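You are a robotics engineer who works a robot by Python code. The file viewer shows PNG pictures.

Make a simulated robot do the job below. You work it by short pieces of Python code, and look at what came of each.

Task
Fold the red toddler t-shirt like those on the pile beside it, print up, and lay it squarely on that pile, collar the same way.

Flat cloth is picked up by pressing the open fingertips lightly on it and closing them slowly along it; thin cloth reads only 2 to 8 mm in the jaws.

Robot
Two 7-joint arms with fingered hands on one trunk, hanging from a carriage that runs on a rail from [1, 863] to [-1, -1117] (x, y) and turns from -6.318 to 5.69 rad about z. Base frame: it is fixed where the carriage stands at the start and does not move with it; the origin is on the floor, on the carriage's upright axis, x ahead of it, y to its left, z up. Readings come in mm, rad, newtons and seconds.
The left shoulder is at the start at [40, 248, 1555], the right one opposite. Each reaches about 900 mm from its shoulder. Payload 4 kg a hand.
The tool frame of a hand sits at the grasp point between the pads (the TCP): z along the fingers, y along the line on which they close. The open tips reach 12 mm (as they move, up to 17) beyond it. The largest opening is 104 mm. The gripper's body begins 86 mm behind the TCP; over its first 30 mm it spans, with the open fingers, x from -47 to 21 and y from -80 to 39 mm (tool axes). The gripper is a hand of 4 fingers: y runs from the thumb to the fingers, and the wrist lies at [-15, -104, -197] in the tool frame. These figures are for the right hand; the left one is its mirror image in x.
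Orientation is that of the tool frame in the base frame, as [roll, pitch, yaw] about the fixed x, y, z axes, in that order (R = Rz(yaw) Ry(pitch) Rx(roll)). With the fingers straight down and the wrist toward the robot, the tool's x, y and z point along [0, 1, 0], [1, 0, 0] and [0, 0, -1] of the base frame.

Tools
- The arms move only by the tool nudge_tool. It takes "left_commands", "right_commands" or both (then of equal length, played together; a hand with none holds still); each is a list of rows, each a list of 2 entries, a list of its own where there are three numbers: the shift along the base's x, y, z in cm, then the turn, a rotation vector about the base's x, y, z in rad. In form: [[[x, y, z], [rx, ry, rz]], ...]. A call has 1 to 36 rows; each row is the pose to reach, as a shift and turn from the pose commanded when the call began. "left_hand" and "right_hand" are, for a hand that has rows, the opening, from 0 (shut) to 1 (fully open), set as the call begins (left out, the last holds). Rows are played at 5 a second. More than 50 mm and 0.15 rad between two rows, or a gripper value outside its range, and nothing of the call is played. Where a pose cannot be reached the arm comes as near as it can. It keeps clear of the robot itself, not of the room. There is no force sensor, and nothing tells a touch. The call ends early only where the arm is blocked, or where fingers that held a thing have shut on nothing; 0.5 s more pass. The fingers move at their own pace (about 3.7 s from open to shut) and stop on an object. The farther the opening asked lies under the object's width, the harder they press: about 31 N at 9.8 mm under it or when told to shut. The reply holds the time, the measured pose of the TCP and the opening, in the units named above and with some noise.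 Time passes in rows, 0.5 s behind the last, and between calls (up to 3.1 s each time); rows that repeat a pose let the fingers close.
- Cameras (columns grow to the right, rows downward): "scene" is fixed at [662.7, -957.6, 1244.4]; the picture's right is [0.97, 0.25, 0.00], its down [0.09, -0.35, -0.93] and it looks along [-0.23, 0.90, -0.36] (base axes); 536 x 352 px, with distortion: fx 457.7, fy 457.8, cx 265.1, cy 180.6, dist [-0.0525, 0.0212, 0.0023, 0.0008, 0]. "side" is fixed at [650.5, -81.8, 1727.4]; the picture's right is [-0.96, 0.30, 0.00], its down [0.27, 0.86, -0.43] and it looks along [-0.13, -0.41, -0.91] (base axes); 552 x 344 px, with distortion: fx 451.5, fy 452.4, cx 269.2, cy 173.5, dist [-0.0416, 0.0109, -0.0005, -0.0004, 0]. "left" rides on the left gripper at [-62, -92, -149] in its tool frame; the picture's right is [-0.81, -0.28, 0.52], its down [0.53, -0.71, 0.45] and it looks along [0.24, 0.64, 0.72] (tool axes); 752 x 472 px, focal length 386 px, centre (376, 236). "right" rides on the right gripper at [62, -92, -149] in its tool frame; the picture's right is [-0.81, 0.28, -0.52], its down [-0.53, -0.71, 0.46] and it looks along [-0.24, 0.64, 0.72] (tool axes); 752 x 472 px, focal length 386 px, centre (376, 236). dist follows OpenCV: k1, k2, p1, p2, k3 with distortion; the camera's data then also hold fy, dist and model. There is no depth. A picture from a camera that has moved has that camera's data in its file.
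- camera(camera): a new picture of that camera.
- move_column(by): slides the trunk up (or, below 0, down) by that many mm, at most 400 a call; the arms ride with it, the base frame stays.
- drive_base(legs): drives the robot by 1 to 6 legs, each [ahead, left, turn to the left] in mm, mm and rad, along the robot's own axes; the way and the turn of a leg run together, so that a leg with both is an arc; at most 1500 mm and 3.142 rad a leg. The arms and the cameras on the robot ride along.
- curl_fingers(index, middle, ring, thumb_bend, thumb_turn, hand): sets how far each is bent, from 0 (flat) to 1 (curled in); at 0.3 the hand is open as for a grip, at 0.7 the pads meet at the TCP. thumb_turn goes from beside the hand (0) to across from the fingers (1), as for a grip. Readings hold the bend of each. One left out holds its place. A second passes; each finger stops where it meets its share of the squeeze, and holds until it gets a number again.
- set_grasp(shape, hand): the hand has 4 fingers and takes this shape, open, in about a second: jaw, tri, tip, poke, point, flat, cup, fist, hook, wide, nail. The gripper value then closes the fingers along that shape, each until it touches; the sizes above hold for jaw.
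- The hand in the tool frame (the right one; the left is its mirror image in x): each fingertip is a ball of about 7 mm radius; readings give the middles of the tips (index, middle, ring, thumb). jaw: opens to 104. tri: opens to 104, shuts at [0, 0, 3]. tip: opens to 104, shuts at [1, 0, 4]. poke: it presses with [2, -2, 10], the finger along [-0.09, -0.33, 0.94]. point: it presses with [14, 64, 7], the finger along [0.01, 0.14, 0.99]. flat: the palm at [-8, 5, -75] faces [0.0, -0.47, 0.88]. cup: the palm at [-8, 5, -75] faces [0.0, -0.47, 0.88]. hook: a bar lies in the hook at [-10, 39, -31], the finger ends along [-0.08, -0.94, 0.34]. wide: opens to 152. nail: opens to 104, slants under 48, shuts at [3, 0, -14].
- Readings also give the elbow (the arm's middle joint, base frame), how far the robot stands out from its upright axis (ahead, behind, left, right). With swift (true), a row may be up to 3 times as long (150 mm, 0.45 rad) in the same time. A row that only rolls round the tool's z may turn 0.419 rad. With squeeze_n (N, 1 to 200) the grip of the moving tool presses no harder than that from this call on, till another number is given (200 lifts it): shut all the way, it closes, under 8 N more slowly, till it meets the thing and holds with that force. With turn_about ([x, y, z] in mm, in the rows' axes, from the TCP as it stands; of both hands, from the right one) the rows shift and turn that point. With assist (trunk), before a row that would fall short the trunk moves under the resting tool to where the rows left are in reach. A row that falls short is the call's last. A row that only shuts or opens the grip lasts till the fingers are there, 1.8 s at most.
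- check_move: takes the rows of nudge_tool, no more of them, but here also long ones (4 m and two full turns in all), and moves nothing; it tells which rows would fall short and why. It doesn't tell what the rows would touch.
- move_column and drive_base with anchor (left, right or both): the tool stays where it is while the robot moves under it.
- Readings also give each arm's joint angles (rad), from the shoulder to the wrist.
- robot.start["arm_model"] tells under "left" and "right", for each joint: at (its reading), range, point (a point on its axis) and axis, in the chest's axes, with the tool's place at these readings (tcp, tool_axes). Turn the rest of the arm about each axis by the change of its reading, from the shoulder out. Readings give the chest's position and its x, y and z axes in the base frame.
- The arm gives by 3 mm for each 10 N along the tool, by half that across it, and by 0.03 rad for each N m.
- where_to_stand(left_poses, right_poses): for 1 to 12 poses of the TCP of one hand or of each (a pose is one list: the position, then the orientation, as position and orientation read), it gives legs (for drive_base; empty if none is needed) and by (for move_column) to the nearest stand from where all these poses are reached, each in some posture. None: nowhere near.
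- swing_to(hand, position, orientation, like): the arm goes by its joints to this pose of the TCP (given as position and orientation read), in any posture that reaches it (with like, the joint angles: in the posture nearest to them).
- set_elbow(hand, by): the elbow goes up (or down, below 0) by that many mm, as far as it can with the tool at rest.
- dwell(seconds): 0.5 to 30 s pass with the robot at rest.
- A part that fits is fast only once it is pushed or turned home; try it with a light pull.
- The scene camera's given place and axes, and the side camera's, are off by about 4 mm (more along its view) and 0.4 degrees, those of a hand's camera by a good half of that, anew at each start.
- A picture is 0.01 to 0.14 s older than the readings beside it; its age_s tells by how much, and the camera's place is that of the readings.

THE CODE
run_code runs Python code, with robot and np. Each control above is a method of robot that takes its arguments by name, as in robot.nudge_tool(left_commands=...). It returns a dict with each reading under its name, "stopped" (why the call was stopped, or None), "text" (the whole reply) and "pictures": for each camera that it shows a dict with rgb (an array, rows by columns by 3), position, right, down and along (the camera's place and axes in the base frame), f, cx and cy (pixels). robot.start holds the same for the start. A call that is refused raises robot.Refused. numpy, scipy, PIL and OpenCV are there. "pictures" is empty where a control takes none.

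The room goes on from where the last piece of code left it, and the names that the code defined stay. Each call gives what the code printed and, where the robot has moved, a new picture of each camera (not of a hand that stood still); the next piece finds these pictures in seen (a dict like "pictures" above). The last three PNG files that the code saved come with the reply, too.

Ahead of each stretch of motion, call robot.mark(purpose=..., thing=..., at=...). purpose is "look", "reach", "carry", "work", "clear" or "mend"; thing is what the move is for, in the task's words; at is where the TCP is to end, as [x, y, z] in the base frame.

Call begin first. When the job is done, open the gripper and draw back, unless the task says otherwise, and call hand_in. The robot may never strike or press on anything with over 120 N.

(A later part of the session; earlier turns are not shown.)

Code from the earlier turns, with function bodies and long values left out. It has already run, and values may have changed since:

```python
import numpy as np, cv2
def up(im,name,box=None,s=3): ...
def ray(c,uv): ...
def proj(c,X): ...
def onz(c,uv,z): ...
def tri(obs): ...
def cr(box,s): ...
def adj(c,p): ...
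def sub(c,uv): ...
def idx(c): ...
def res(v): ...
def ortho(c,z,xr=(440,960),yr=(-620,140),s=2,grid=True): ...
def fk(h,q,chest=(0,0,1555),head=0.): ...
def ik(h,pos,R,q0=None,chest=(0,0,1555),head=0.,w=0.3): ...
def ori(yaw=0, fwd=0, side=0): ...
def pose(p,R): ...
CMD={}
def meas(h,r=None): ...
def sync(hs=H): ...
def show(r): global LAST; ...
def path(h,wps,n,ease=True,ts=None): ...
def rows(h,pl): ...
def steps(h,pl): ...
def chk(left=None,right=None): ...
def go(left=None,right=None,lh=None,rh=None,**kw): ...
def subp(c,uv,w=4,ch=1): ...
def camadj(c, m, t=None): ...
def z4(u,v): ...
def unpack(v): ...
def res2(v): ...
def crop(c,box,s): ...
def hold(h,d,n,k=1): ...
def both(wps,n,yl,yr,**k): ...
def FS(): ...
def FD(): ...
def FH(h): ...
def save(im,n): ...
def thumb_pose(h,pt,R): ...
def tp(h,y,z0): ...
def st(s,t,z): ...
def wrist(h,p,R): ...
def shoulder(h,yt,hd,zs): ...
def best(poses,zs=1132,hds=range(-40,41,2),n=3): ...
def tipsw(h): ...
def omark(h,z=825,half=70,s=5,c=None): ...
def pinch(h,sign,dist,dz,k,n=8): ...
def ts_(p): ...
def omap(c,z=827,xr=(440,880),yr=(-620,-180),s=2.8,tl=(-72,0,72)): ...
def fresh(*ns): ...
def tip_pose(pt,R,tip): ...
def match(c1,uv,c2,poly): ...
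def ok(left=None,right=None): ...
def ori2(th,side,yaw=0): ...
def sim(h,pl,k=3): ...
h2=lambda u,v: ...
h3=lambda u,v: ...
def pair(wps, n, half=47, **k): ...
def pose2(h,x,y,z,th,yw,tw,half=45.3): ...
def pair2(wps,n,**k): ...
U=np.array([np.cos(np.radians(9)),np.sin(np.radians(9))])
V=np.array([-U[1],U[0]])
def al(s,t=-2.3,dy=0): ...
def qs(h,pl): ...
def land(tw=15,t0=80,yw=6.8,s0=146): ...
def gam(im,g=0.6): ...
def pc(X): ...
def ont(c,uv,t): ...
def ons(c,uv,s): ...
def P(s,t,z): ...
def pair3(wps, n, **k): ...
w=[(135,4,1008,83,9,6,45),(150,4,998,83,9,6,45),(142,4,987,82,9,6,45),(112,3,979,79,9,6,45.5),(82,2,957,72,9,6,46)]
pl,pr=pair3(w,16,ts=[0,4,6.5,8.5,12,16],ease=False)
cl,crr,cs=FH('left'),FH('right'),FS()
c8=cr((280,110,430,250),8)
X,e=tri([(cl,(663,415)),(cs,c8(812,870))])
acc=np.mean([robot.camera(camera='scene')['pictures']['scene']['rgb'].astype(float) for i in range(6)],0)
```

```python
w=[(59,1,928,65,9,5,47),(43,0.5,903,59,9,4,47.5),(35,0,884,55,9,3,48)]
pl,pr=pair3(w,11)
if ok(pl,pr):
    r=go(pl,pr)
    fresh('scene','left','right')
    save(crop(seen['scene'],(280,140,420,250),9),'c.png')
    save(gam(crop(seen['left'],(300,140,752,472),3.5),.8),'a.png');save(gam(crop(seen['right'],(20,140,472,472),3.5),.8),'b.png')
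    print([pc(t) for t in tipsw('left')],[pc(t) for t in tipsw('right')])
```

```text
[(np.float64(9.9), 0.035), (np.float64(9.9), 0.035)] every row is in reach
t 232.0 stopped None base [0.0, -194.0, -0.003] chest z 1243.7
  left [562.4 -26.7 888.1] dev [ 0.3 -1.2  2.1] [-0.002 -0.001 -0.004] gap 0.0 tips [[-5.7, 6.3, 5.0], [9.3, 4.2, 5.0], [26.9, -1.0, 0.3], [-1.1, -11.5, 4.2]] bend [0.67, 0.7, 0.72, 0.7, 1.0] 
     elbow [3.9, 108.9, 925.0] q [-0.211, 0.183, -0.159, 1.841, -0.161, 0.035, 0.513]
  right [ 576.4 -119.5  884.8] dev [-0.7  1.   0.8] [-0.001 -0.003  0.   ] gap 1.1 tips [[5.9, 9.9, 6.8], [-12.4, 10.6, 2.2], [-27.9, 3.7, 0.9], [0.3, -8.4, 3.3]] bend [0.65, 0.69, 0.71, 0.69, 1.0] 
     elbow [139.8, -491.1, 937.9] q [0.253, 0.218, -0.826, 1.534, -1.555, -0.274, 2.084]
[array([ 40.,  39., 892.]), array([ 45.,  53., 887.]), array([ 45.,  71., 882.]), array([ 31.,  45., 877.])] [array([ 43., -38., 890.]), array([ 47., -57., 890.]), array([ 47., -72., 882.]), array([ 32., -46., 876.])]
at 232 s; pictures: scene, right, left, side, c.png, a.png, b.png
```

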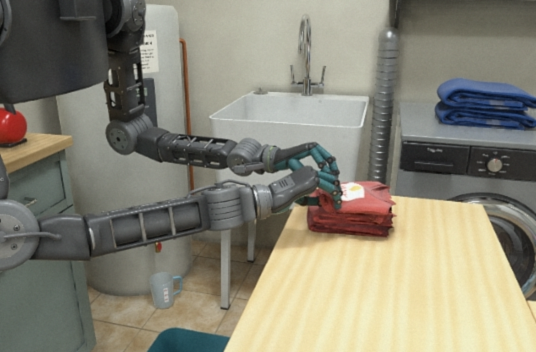

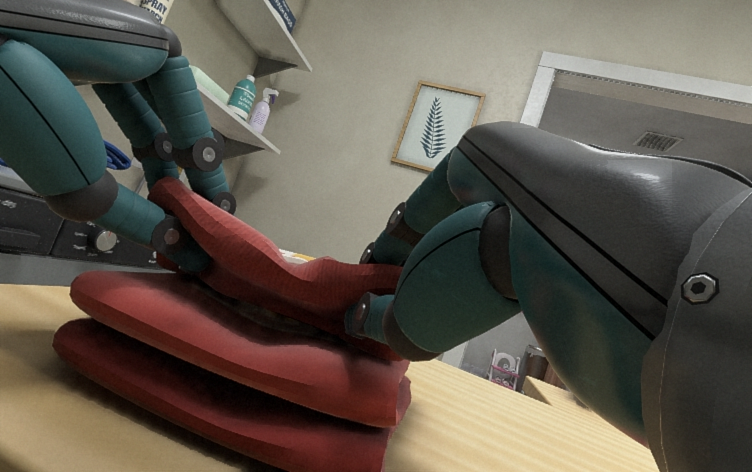

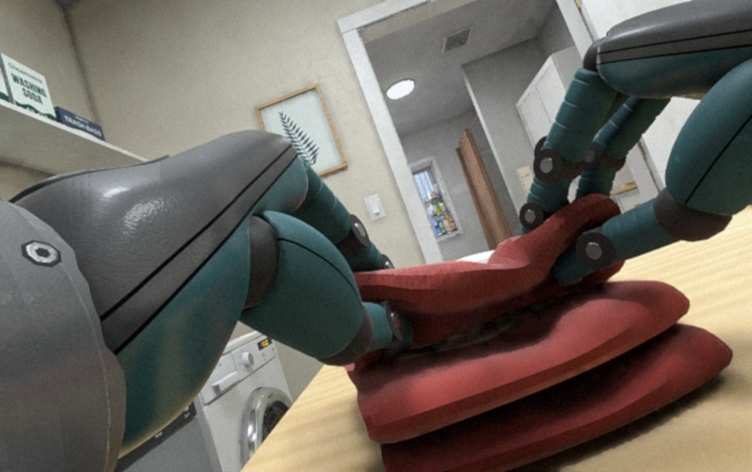

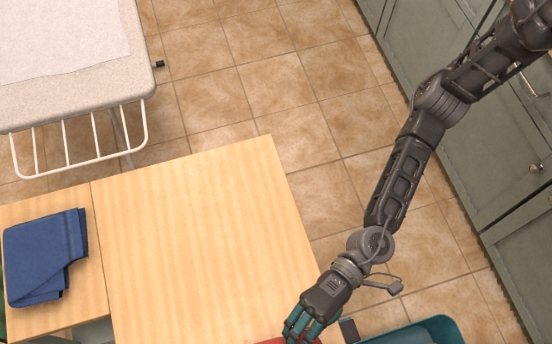

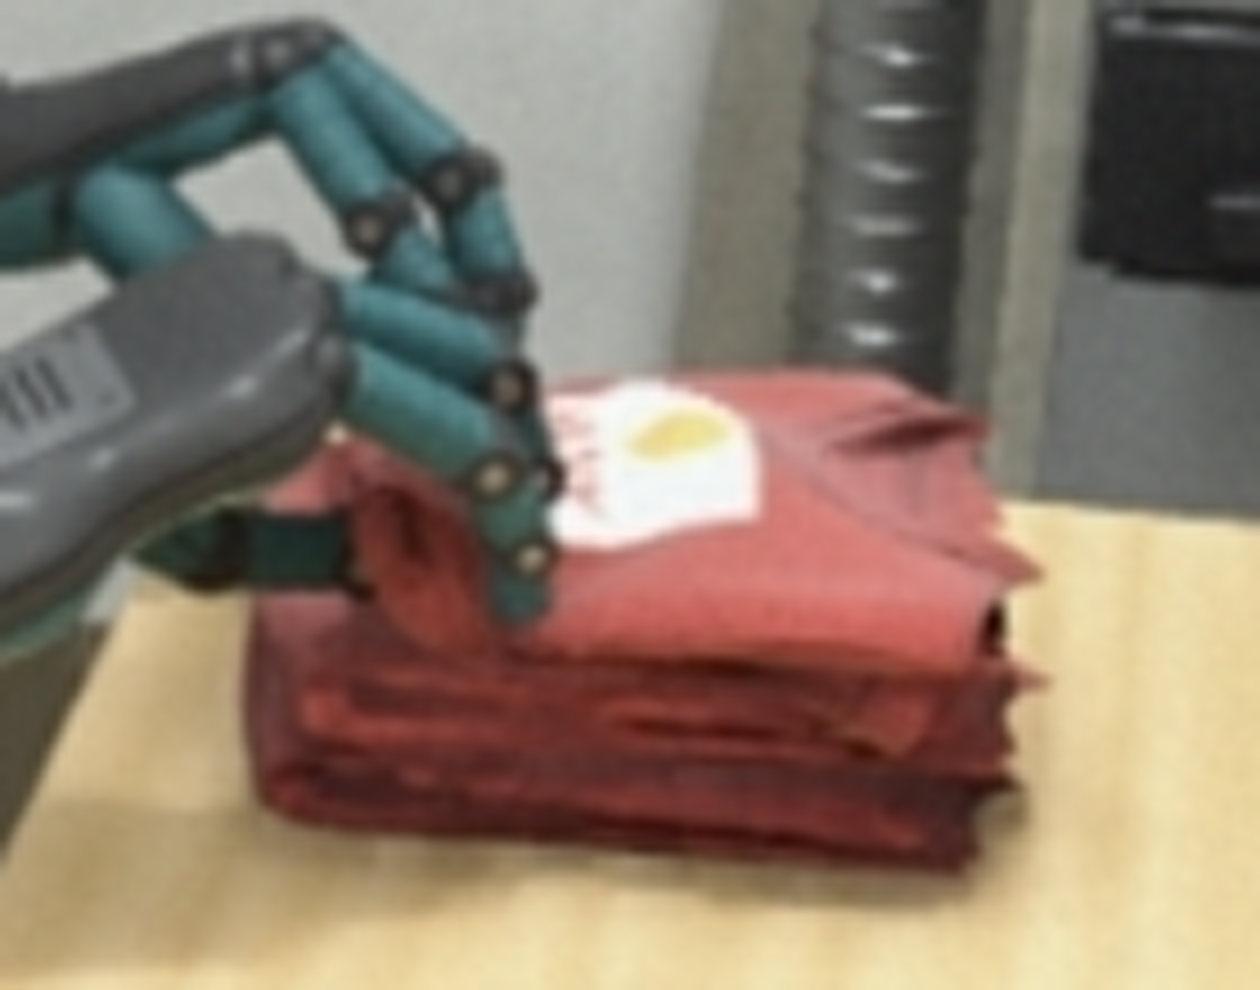

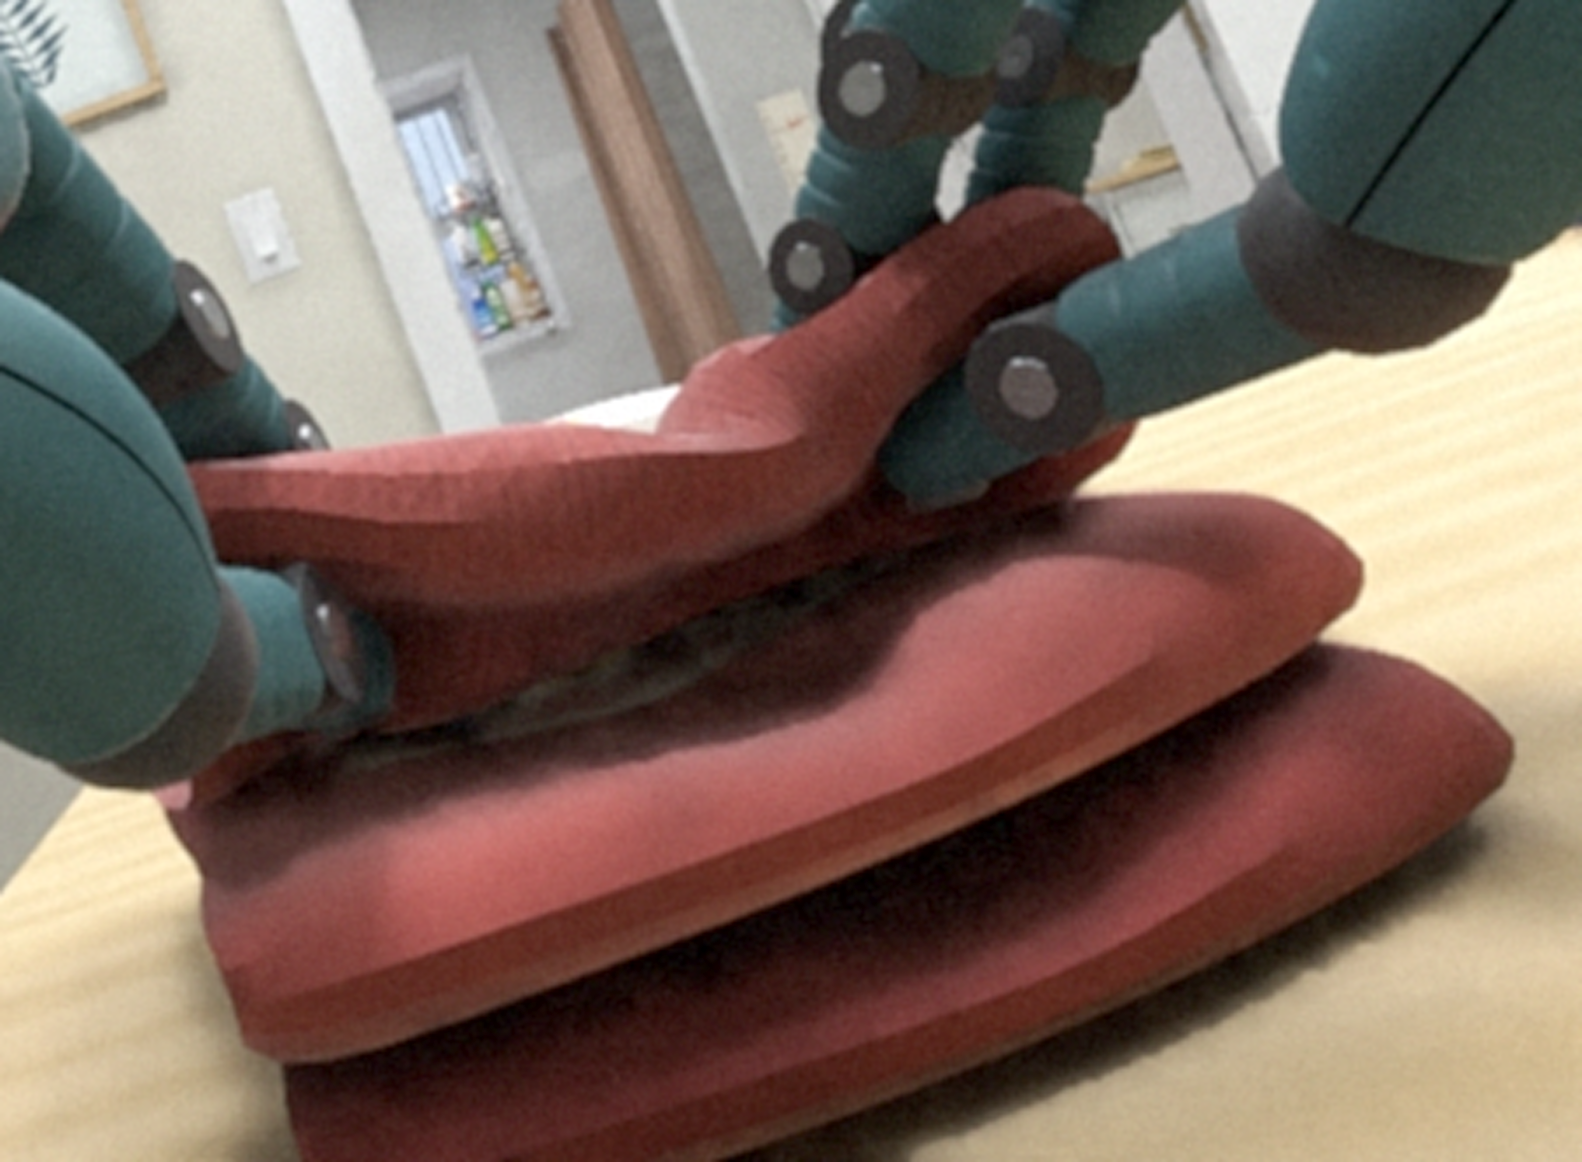

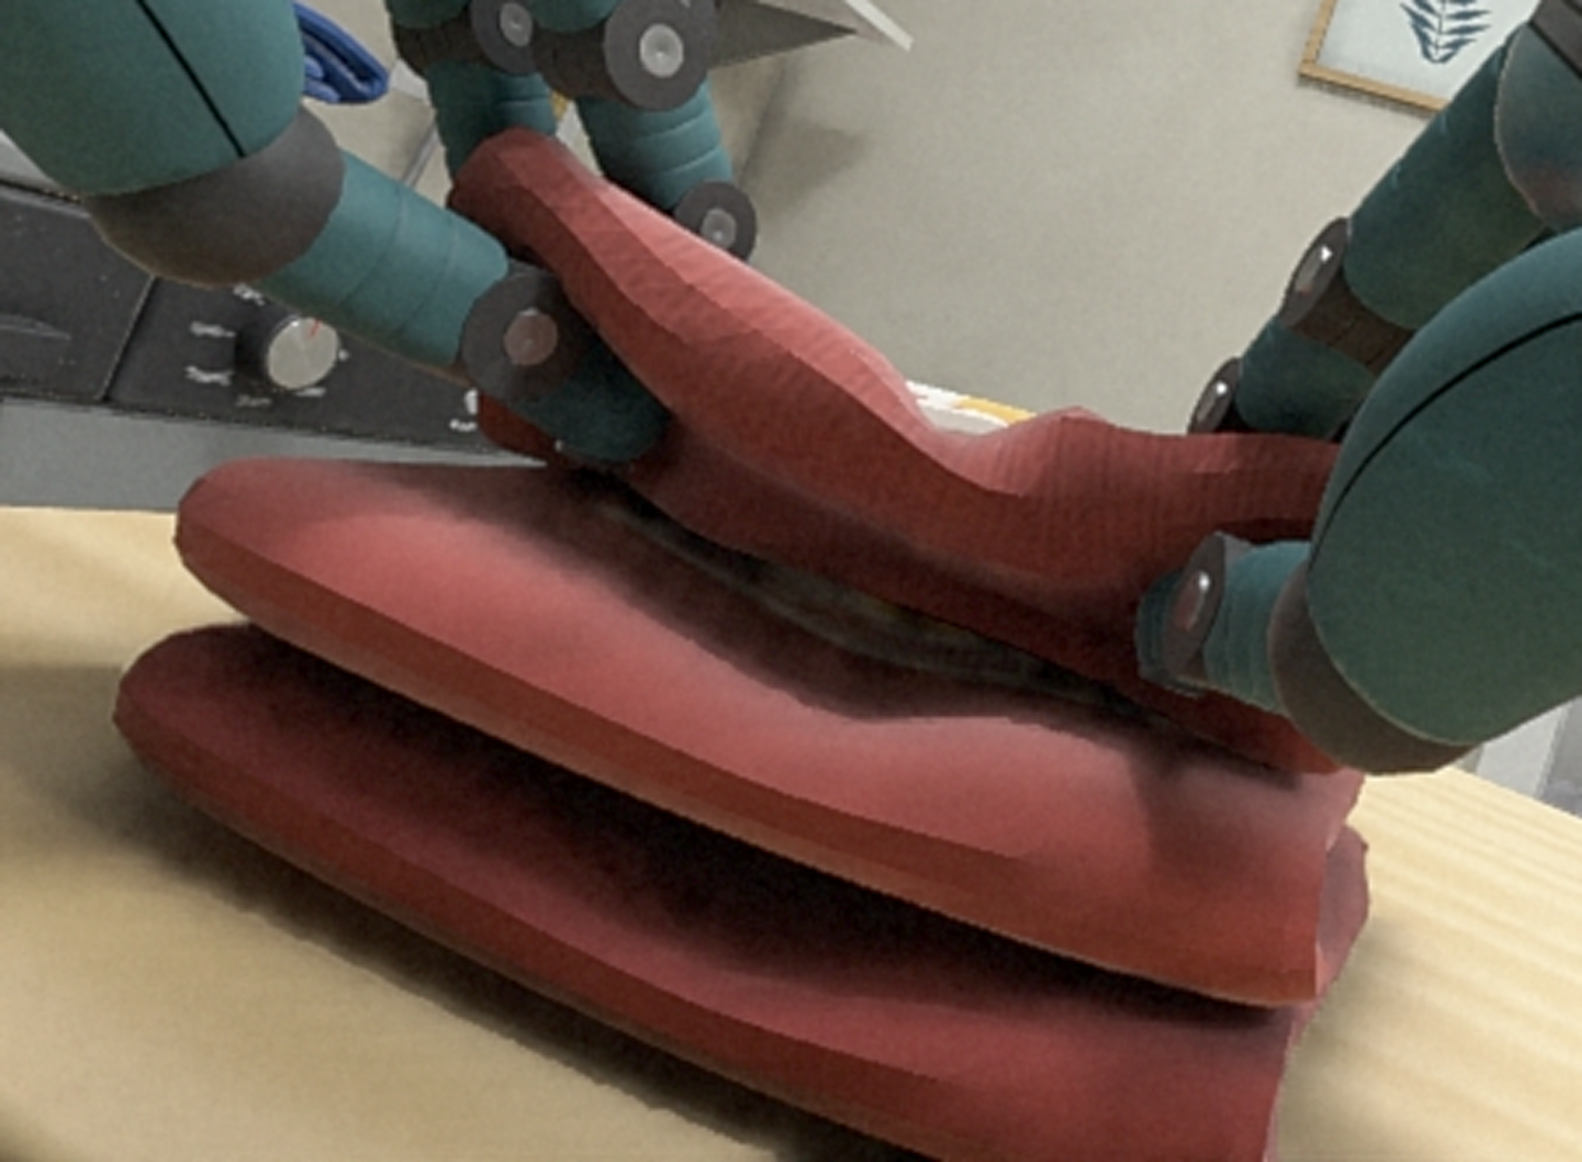

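```python
robot.mark(purpose='clear',thing='fold end of the red t-shirt on the pile',at=[490,-86,880])
for h in ('right','left'):
    r=robot.curl_fingers(index=0.42,middle=0.42,ring=0.42,hand=h);show(r)
fresh('scene','left','right')
save(crop(seen['scene'],(280,130,420,250),9),'c.png')
save(gam(crop(seen['left'],(300,100,752,472),3),.8),'a.png');save(gam(crop(seen['right'],(20,100,472,472),3),.8),'b.png')
print([pc(t) for t in tipsw('left')],[pc(t) for t in tipsw('right')])
```

```text
t 233.3 stopped None base [0.0, -194.0, -0.003] chest z 1243.7
  left [562.  -26.5 888.6] dev [-0.1 -1.   2.6] [-0.003 -0.001 -0.004] gap 0.0 tips [[-5.7, 6.3, 5.0], [9.3, 4.2, 5.0], [26.9, -1.0, 0.3], [-1.1, -11.5, 4.2]] bend [0.67, 0.7, 0.72, 0.7, 1.0] 
     elbow [3.9, 108.9, 925.0] q [-0.211, 0.183, -0.159, 1.843, -0.161, 0.035, 0.513]
  right [ 576.1 -119.6  884.1] dev [-1.   0.9  0.1] [-0.004 -0.002 -0.   ] gap 12.9 tips [[6.4, 46.9, 4.1], [-10.4, 44.2, 4.2], [-26.5, 42.9, 1.1], [7.2, 26.7, -16.6]] bend [0.4, 0.42, 0.42, 1.0, 0.8] 
     elbow [139.0, -490.0, 937.0] q [0.251, 0.218, -0.826, 1.534, -1.552, -0.272, 2.077]
t 234.6 stopped None base [0.0, -194.0, -0.003] chest z 1243.7
  left [561.9 -26.1 888.1] dev [-0.2 -0.6  2.1] [-0.002  0.001 -0.005] gap 14.1 tips [[-7.2, 49.8, 4.0], [11.4, 43.4, 3.2], [27.0, 39.4, 1.2], [-7.1, 28.8, -15.4]] bend [0.37, 0.42, 0.45, 0.93, 0.83] 
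     elbow [4.2, 109.8, 925.1] q [-0.211, 0.185, -0.159, 1.843, -0.161, 0.033, 0.513]
  right [ 576.1 -119.9  884.6] dev [-1.   0.6  0.6] [-0.002 -0.003 -0.   ] gap 13.3 tips [[6.4, 46.8, 2.8], [-10.4, 44.2, 4.2], [-26.4, 44.4, 0.8], [6.8, 28.1, -16.2]] bend [0.39, 0.42, 0.42, 1.0, 0.79] 
     elbow [138.9, -490.9, 936.8] q [0.251, 0.218, -0.826, 1.536, -1.552, -0.274, 2.079]
[array([ 64.,  37., 928.]), array([ 66.,  55., 920.]), array([ 68.,  70., 914.]), array([ 37.,  46., 921.])] [array([ 61., -38., 923.]), array([ 66., -53., 917.]), array([ 70., -69., 915.]), array([ 36., -46., 918.])]
at 235 s; pictures: scene, right, left, side, c.png, a.png, b.png
```

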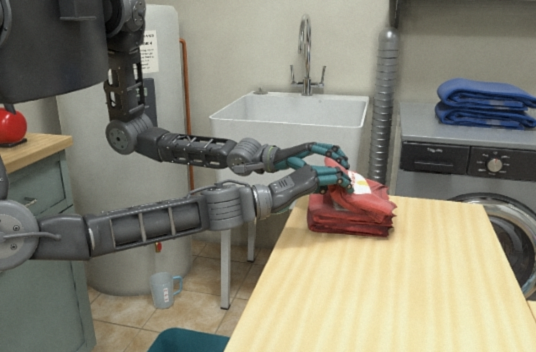

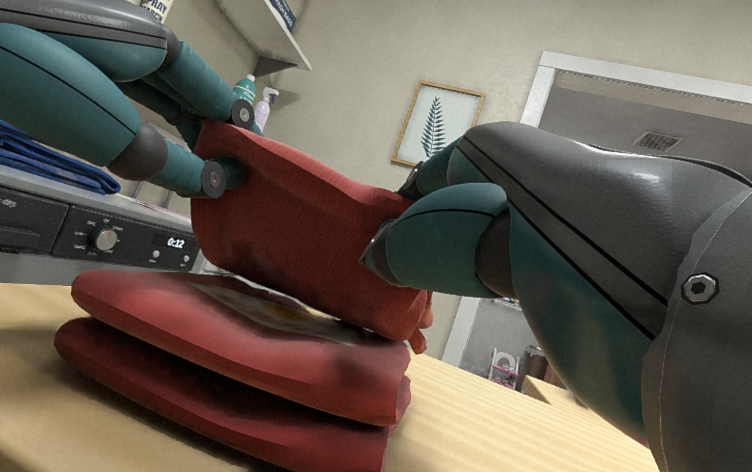

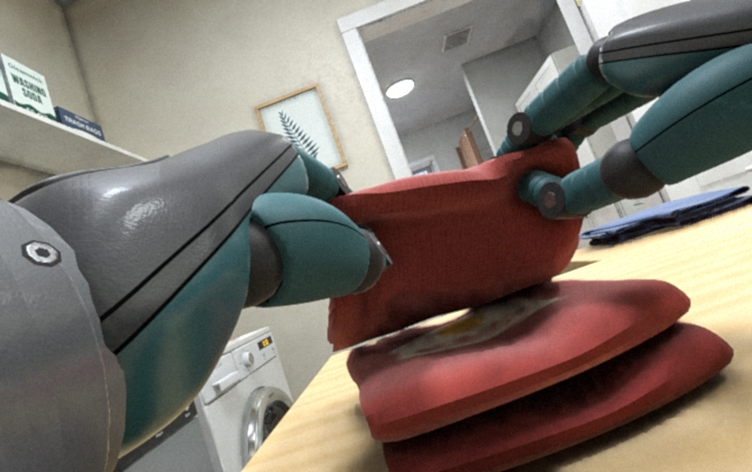

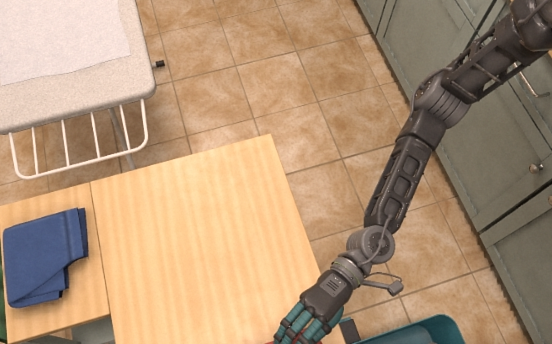

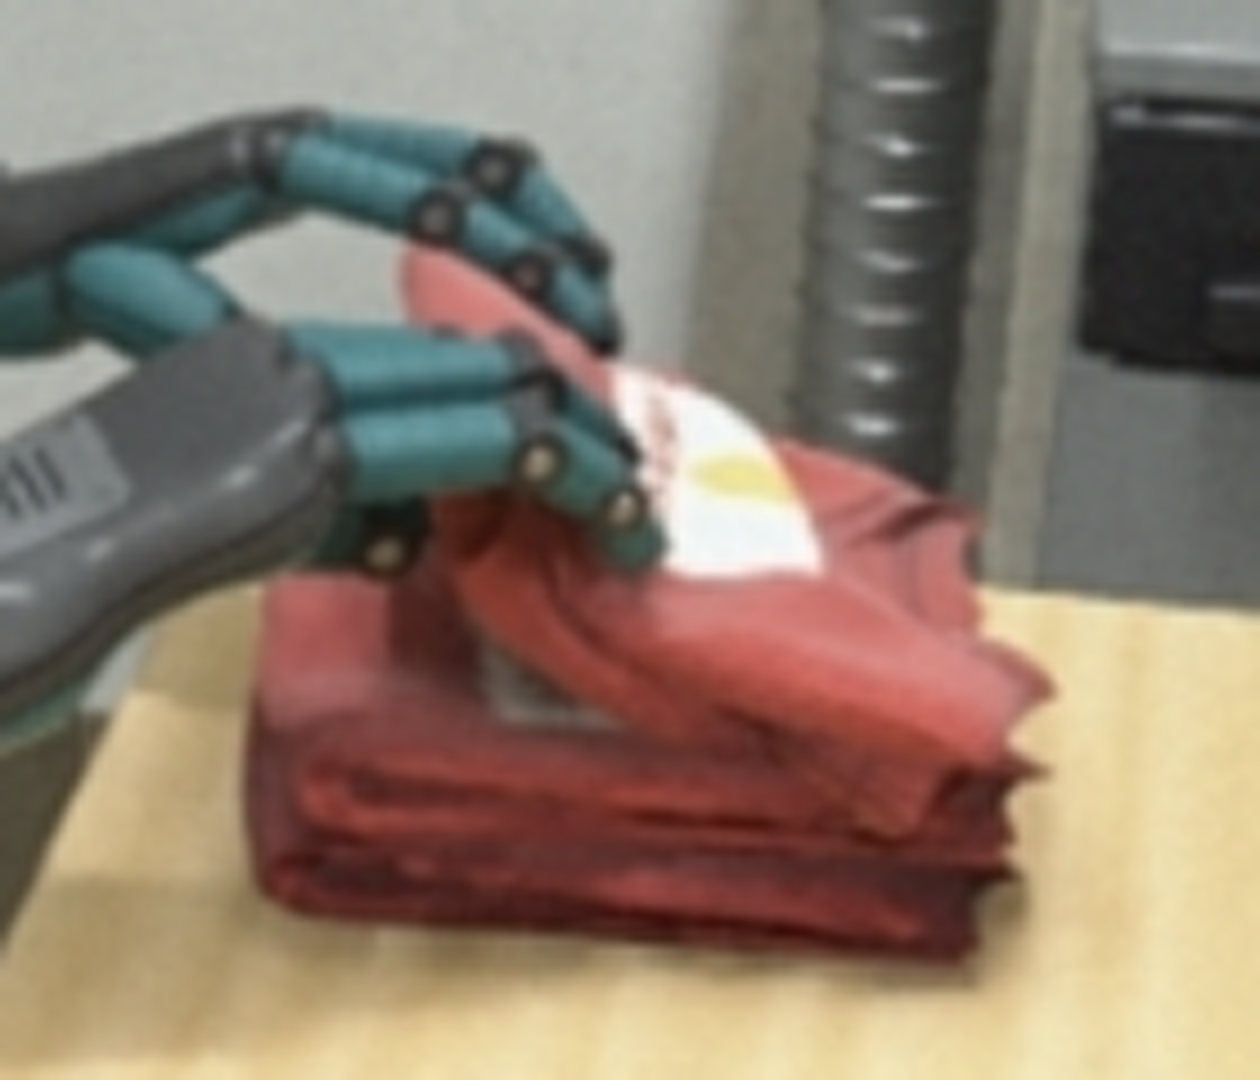

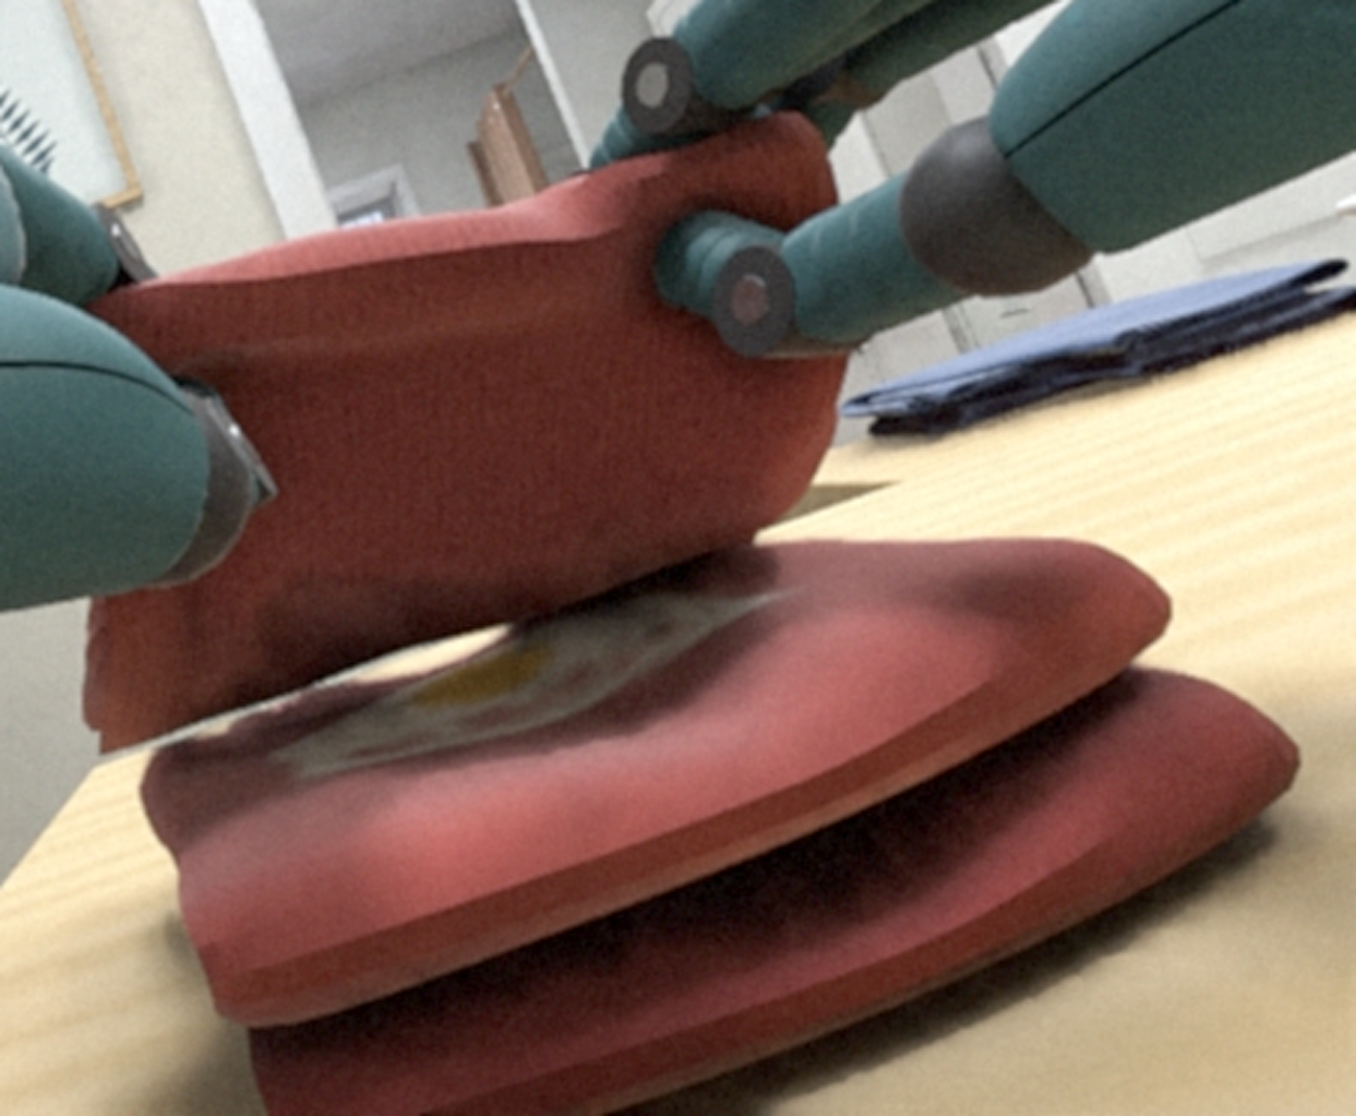

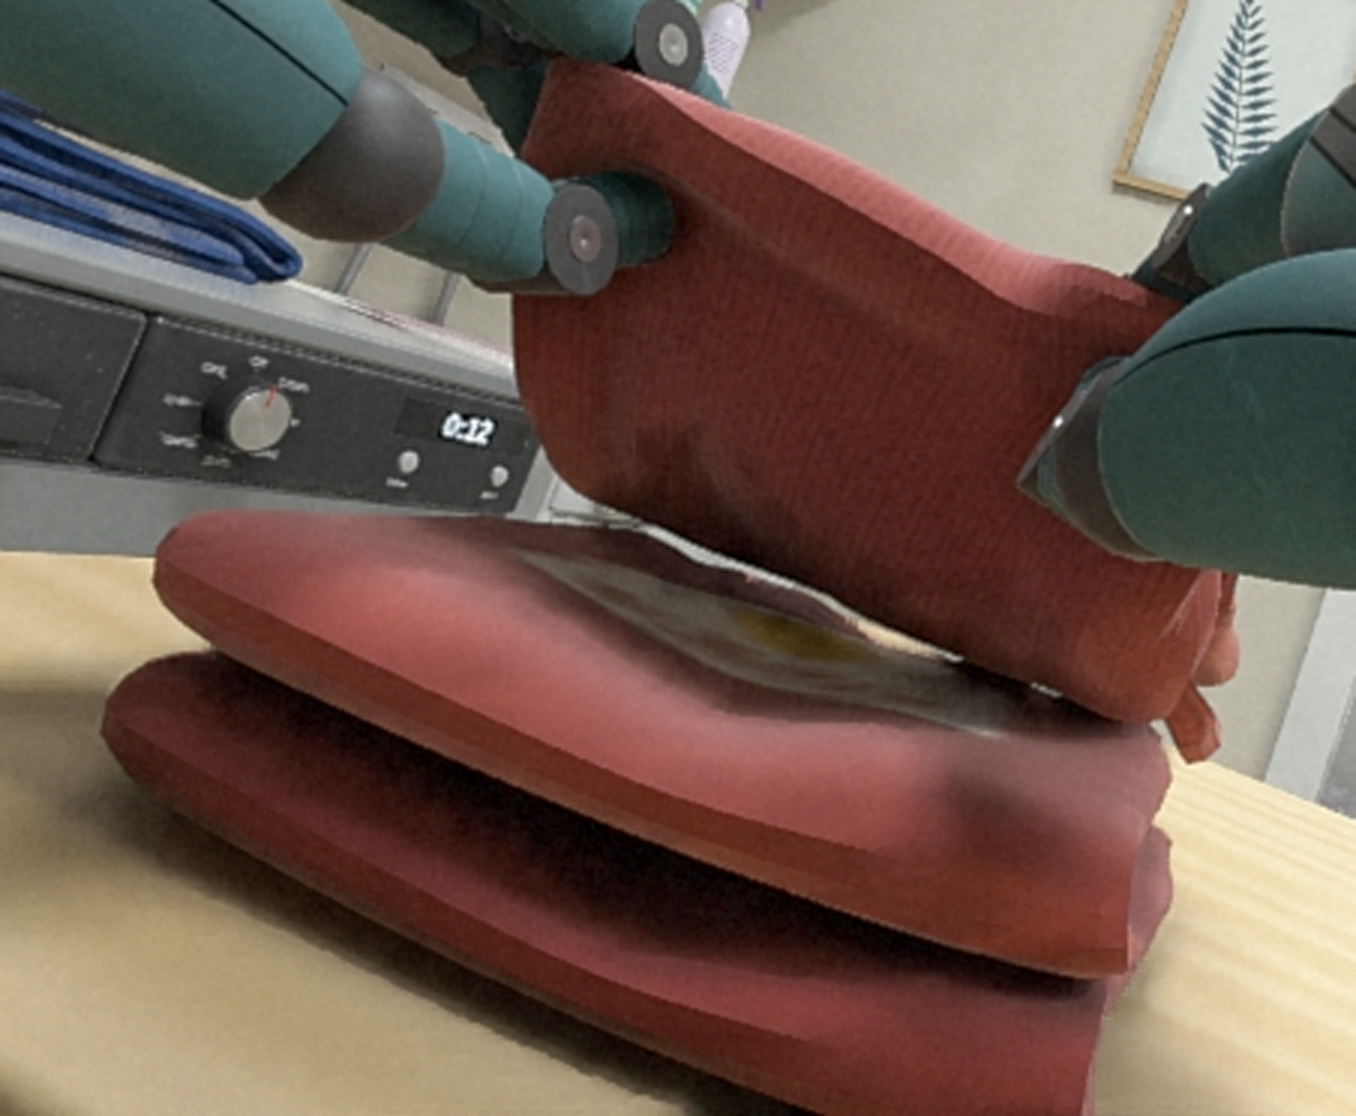

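```python
for h in ('right','left'):
    r=robot.curl_fingers(index=0.4,middle=0.4,ring=0.4,thumb_bend=0.66,thumb_turn=1.0,hand=h);show(r)
fresh('scene','left','right')
save(crop(seen['scene'],(280,130,420,250),9),'c.png')
save(gam(crop(seen['left'],(300,100,752,472),3),.8),'a.png');save(gam(crop(seen['right'],(20,100,472,472),3),.8),'b.png')
print([pc(t) for t in tipsw('left')],[pc(t) for t in tipsw('right')])
```

```text
t 236.1 stopped None base [0.0, -194.0, -0.003] chest z 1243.7
  left [561.8 -26.  888.2] dev [-0.3 -0.5  2.2] [-0.002  0.001 -0.005] gap 12.5 tips [[-6.1, 48.1, 3.7], [11.4, 43.4, 3.2], [26.6, 44.0, 0.5], [-7.1, 28.9, -16.7]] bend [0.39, 0.42, 0.42, 1.0, 0.78] 
     elbow [4.2, 109.8, 925.1] q [-0.211, 0.185, -0.159, 1.843, -0.161, 0.033, 0.513]
  right [ 576.1 -120.   884.5] dev [-1.   0.5  0.5] [-0.003 -0.001 -0.001] gap 44.5 tips [[5.3, 46.6, 4.1], [-11.0, 46.4, 4.2], [-26.0, 45.6, 0.3], [0.5, -12.8, 2.9]] bend [0.4, 0.4, 0.4, 0.67, 1.0] 
     elbow [138.9, -490.9, 936.8] q [0.251, 0.218, -0.826, 1.536, -1.552, -0.274, 2.079]
t 237.4 stopped None base [0.0, -194.0, -0.003] chest z 1243.7
  left [561.8 -26.  888.3] dev [-0.3 -0.5  2.3] [-0.003  0.    -0.005] gap 44.5 tips [[-6.5, 46.3, 4.4], [11.8, 46.8, 3.9], [27.0, 47.4, 0.1], [-4.6, -12.5, 3.0]] bend [0.4, 0.4, 0.4, 0.67, 0.99] 
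     elbow [4.2, 109.8, 925.1] q [-0.211, 0.185, -0.159, 1.843, -0.161, 0.033, 0.513]
  right [ 576.1 -120.   884.5] dev [-1.   0.5  0.5] [-0.003 -0.001 -0.001] gap 44.5 tips [[5.3, 46.6, 4.1], [-11.0, 46.4, 4.2], [-26.0, 45.6, 0.3], [-0.5, -13.0, 2.8]] bend [0.4, 0.4, 0.4, 0.68, 1.0] 
     elbow [138.9, -490.9, 936.8] q [0.251, 0.218, -0.826, 1.536, -1.552, -0.274, 2.079]
[array([ 62.,  38., 925.]), array([ 69.,  55., 922.]), array([ 72.,  70., 921.]), array([ 28.,  43., 877.])] [array([ 62., -39., 922.]), array([ 68., -54., 918.]), array([ 70., -69., 916.]), array([ 29., -47., 872.])]
at 238 s; pictures: scene, right, left, side, c.png, a.png, b.png
```

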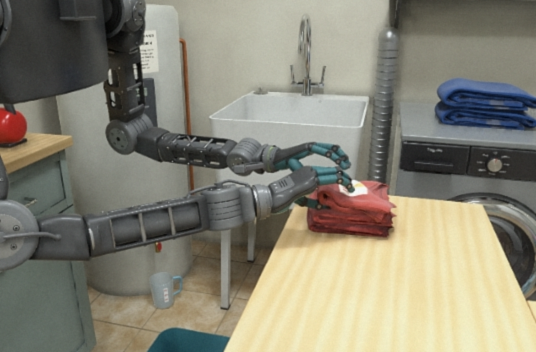

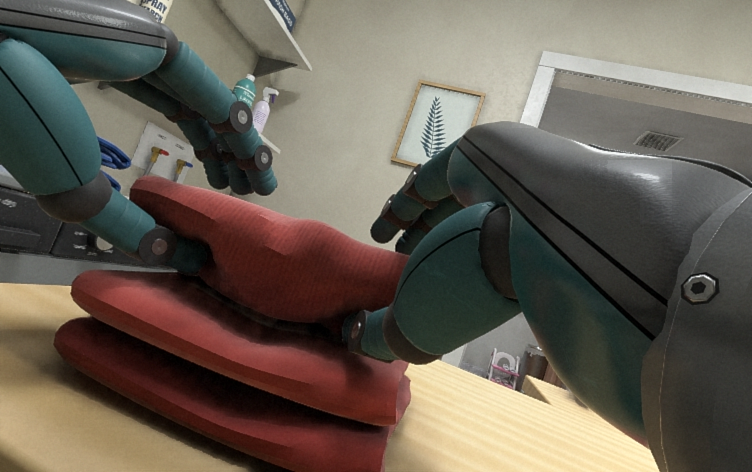

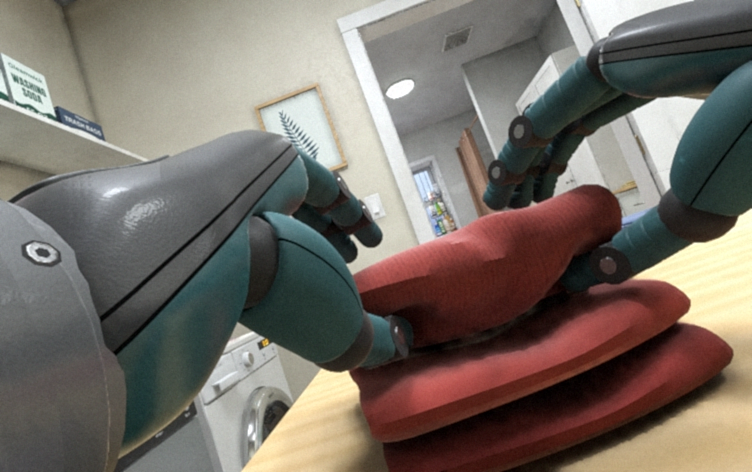

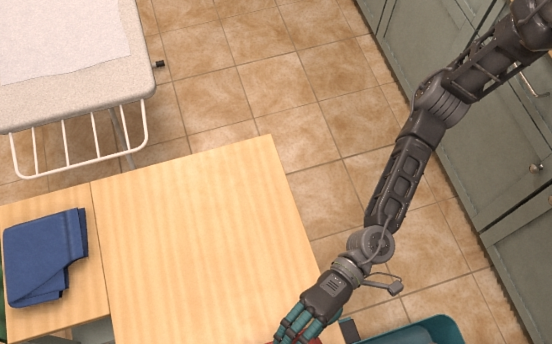

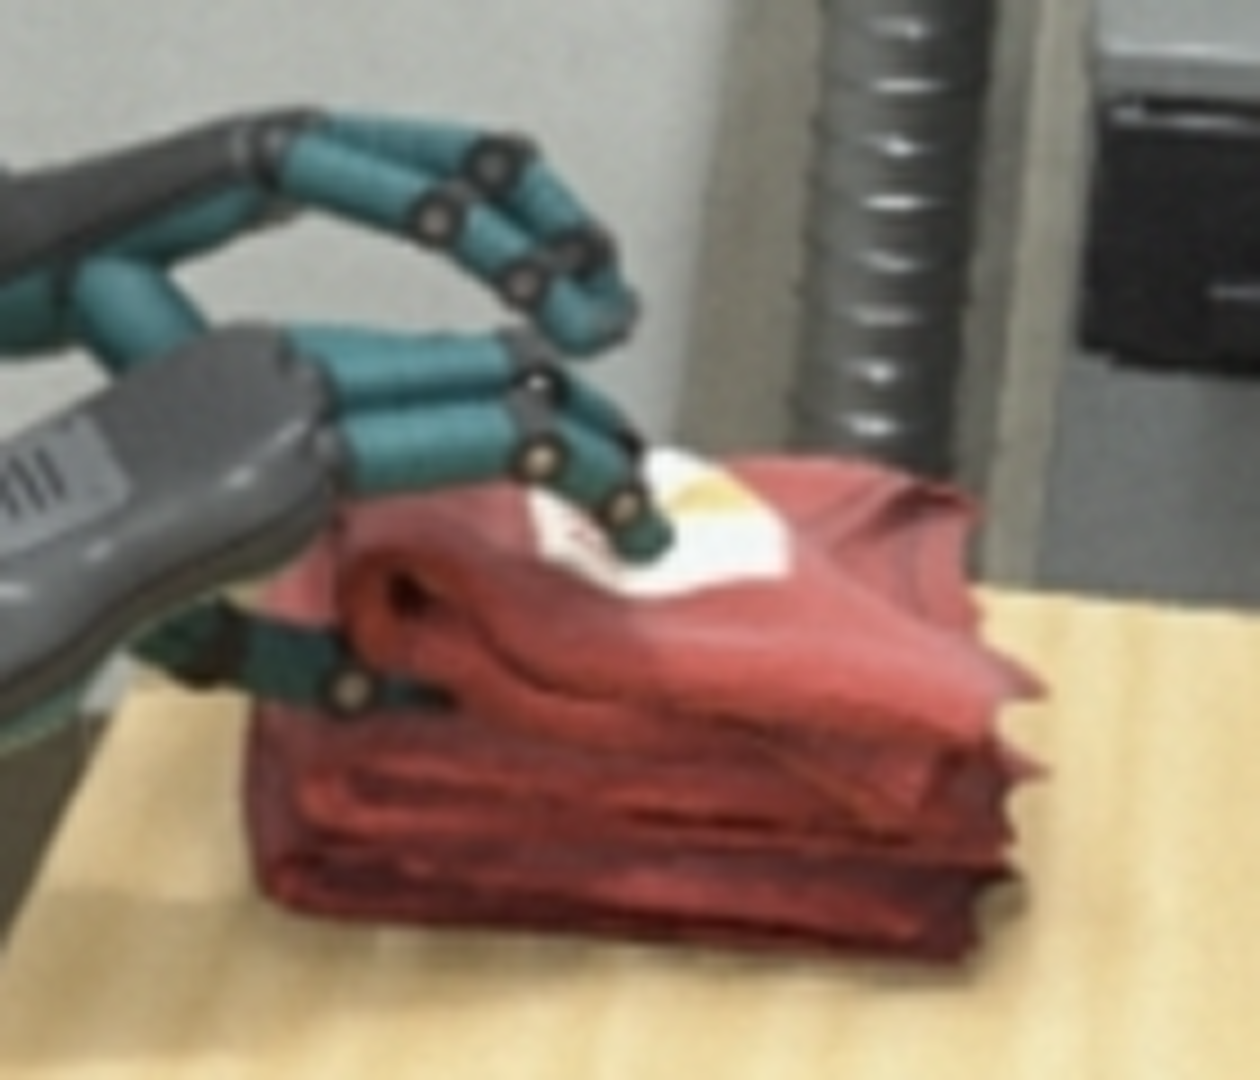

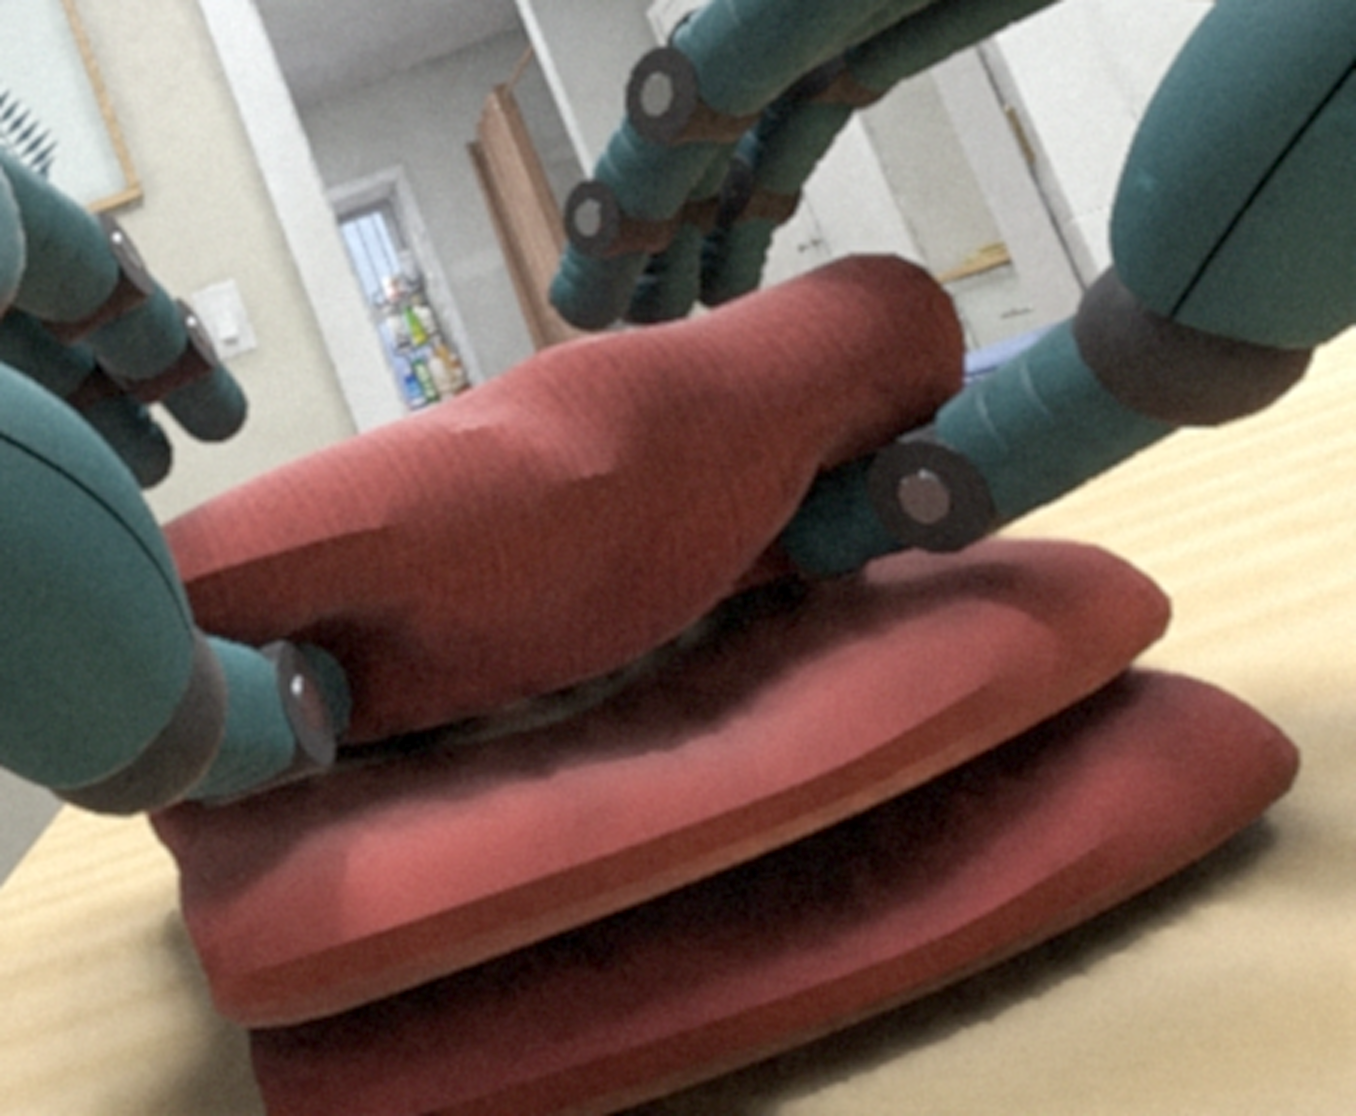

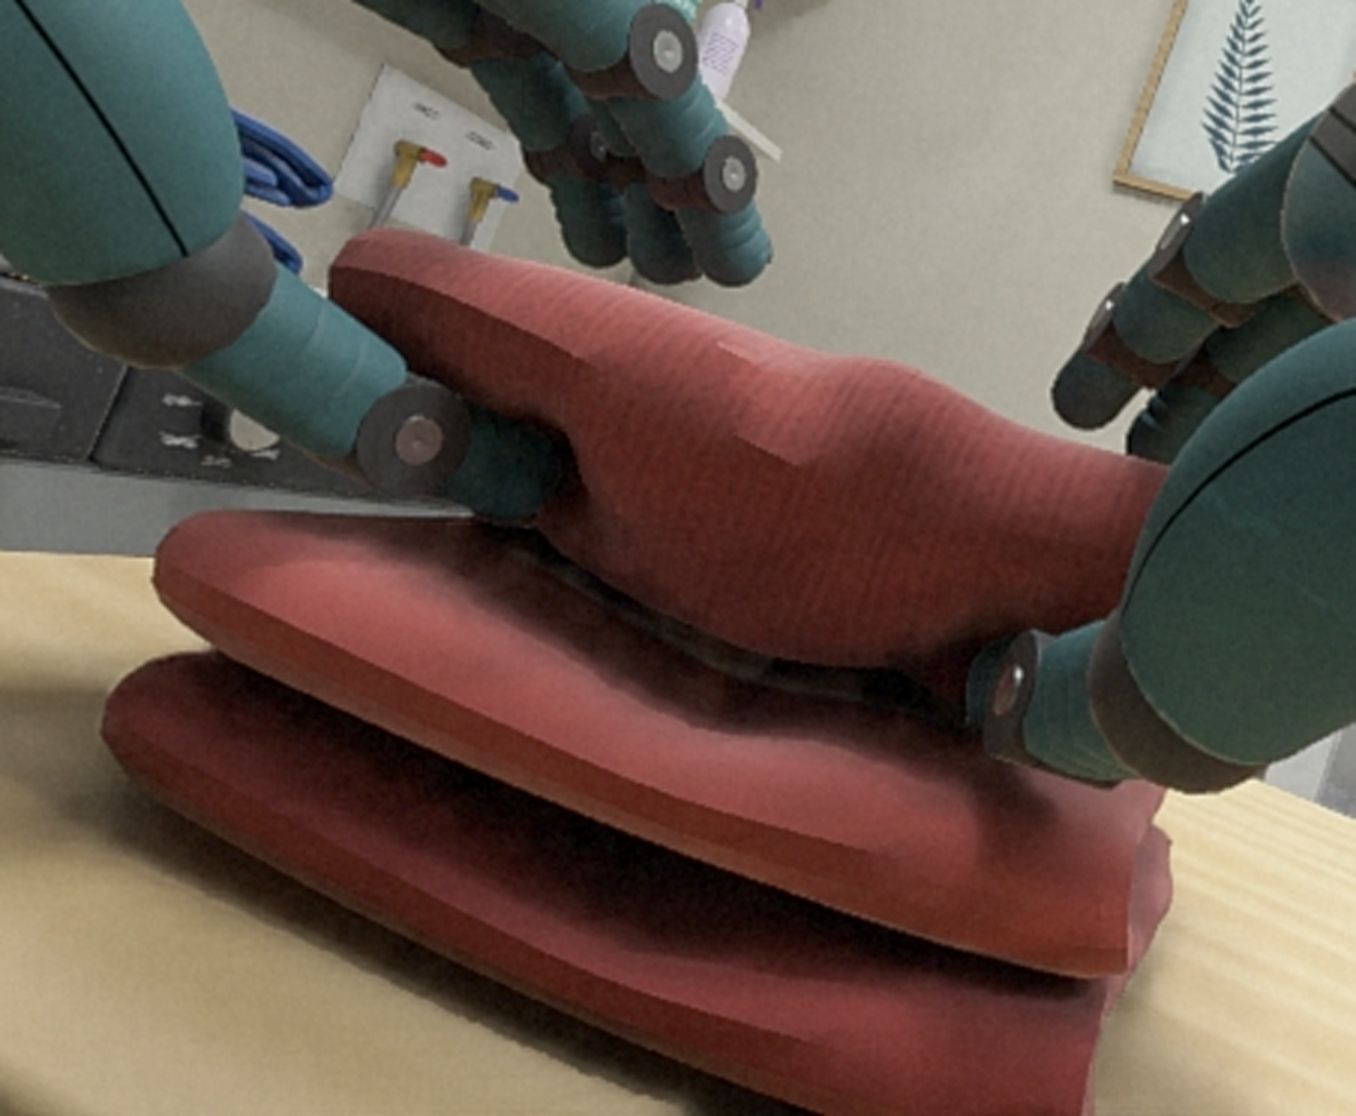

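```python
def sh(h,ds,dt,dz): p,R=CMD[h];return (p+np.r_[ds*U+dt*V,dz],R)
pl=path('left',[sh('left',-20,14,-3),sh('left',-42,30,-3)],9);pr=path('right',[sh('right',-20,-14,0),sh('right',-42,-30,0)],9)
if ok(pl,pr):
    r=go(pl,pr)
    fresh('scene','left','right')
    save(crop(seen['scene'],(280,130,420,250),9),'c.png')
    save(gam(crop(seen['left'],(300,100,752,472),3),.8),'a.png');save(gam(crop(seen['right'],(20,100,472,472),3),.8),'b.png')
    print([pc(t) for t in tipsw('left')],[pc(t) for t in tipsw('right')])
```

```text
[(np.float64(7.3), 0.0), (np.float64(7.3), 0.0)] every row is in reach
t 239.8 stopped None base [0.0, -194.0, -0.003] chest z 1243.7
  left [515.7  -3.6 885.2] dev [-0.2 -1.1  2.2] [-0.003  0.    -0.006] gap 44.5 tips [[-6.5, 46.3, 4.4], [11.8, 46.8, 3.9], [27.0, 47.4, 0.1], [0.0, -12.7, 3.0]] bend [0.4, 0.4, 0.4, 0.68, 1.0] 
     elbow [-42.1, 127.0, 937.0] q [-0.361, 0.234, -0.112, 1.951, -0.14, 0.079, 0.525]
  right [ 538.9 -156.3  884.4] dev [-1.5  0.4  0.4] [-0.002 -0.002  0.001] gap 44.1 tips [[5.3, 46.6, 4.1], [-11.0, 46.4, 4.2], [-26.0, 45.6, 0.3], [-0.5, -13.0, 2.8]] bend [0.4, 0.4, 0.4, 0.68, 1.0] 
     elbow [104.1, -528.9, 936.9] q [0.141, 0.339, -0.801, 1.7, -1.531, -0.279, 2.061]
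[array([ 20.,  67., 922.]), array([ 27.,  84., 919.]), array([ 30.,  99., 918.]), array([-12.,  76., 873.])] [array([ 19., -69., 921.]), array([ 25., -83., 918.]), array([ 27., -99., 916.]), array([-14., -77., 872.])]
at 240 s; pictures: scene, right, left, side, c.png, a.png, b.png
```

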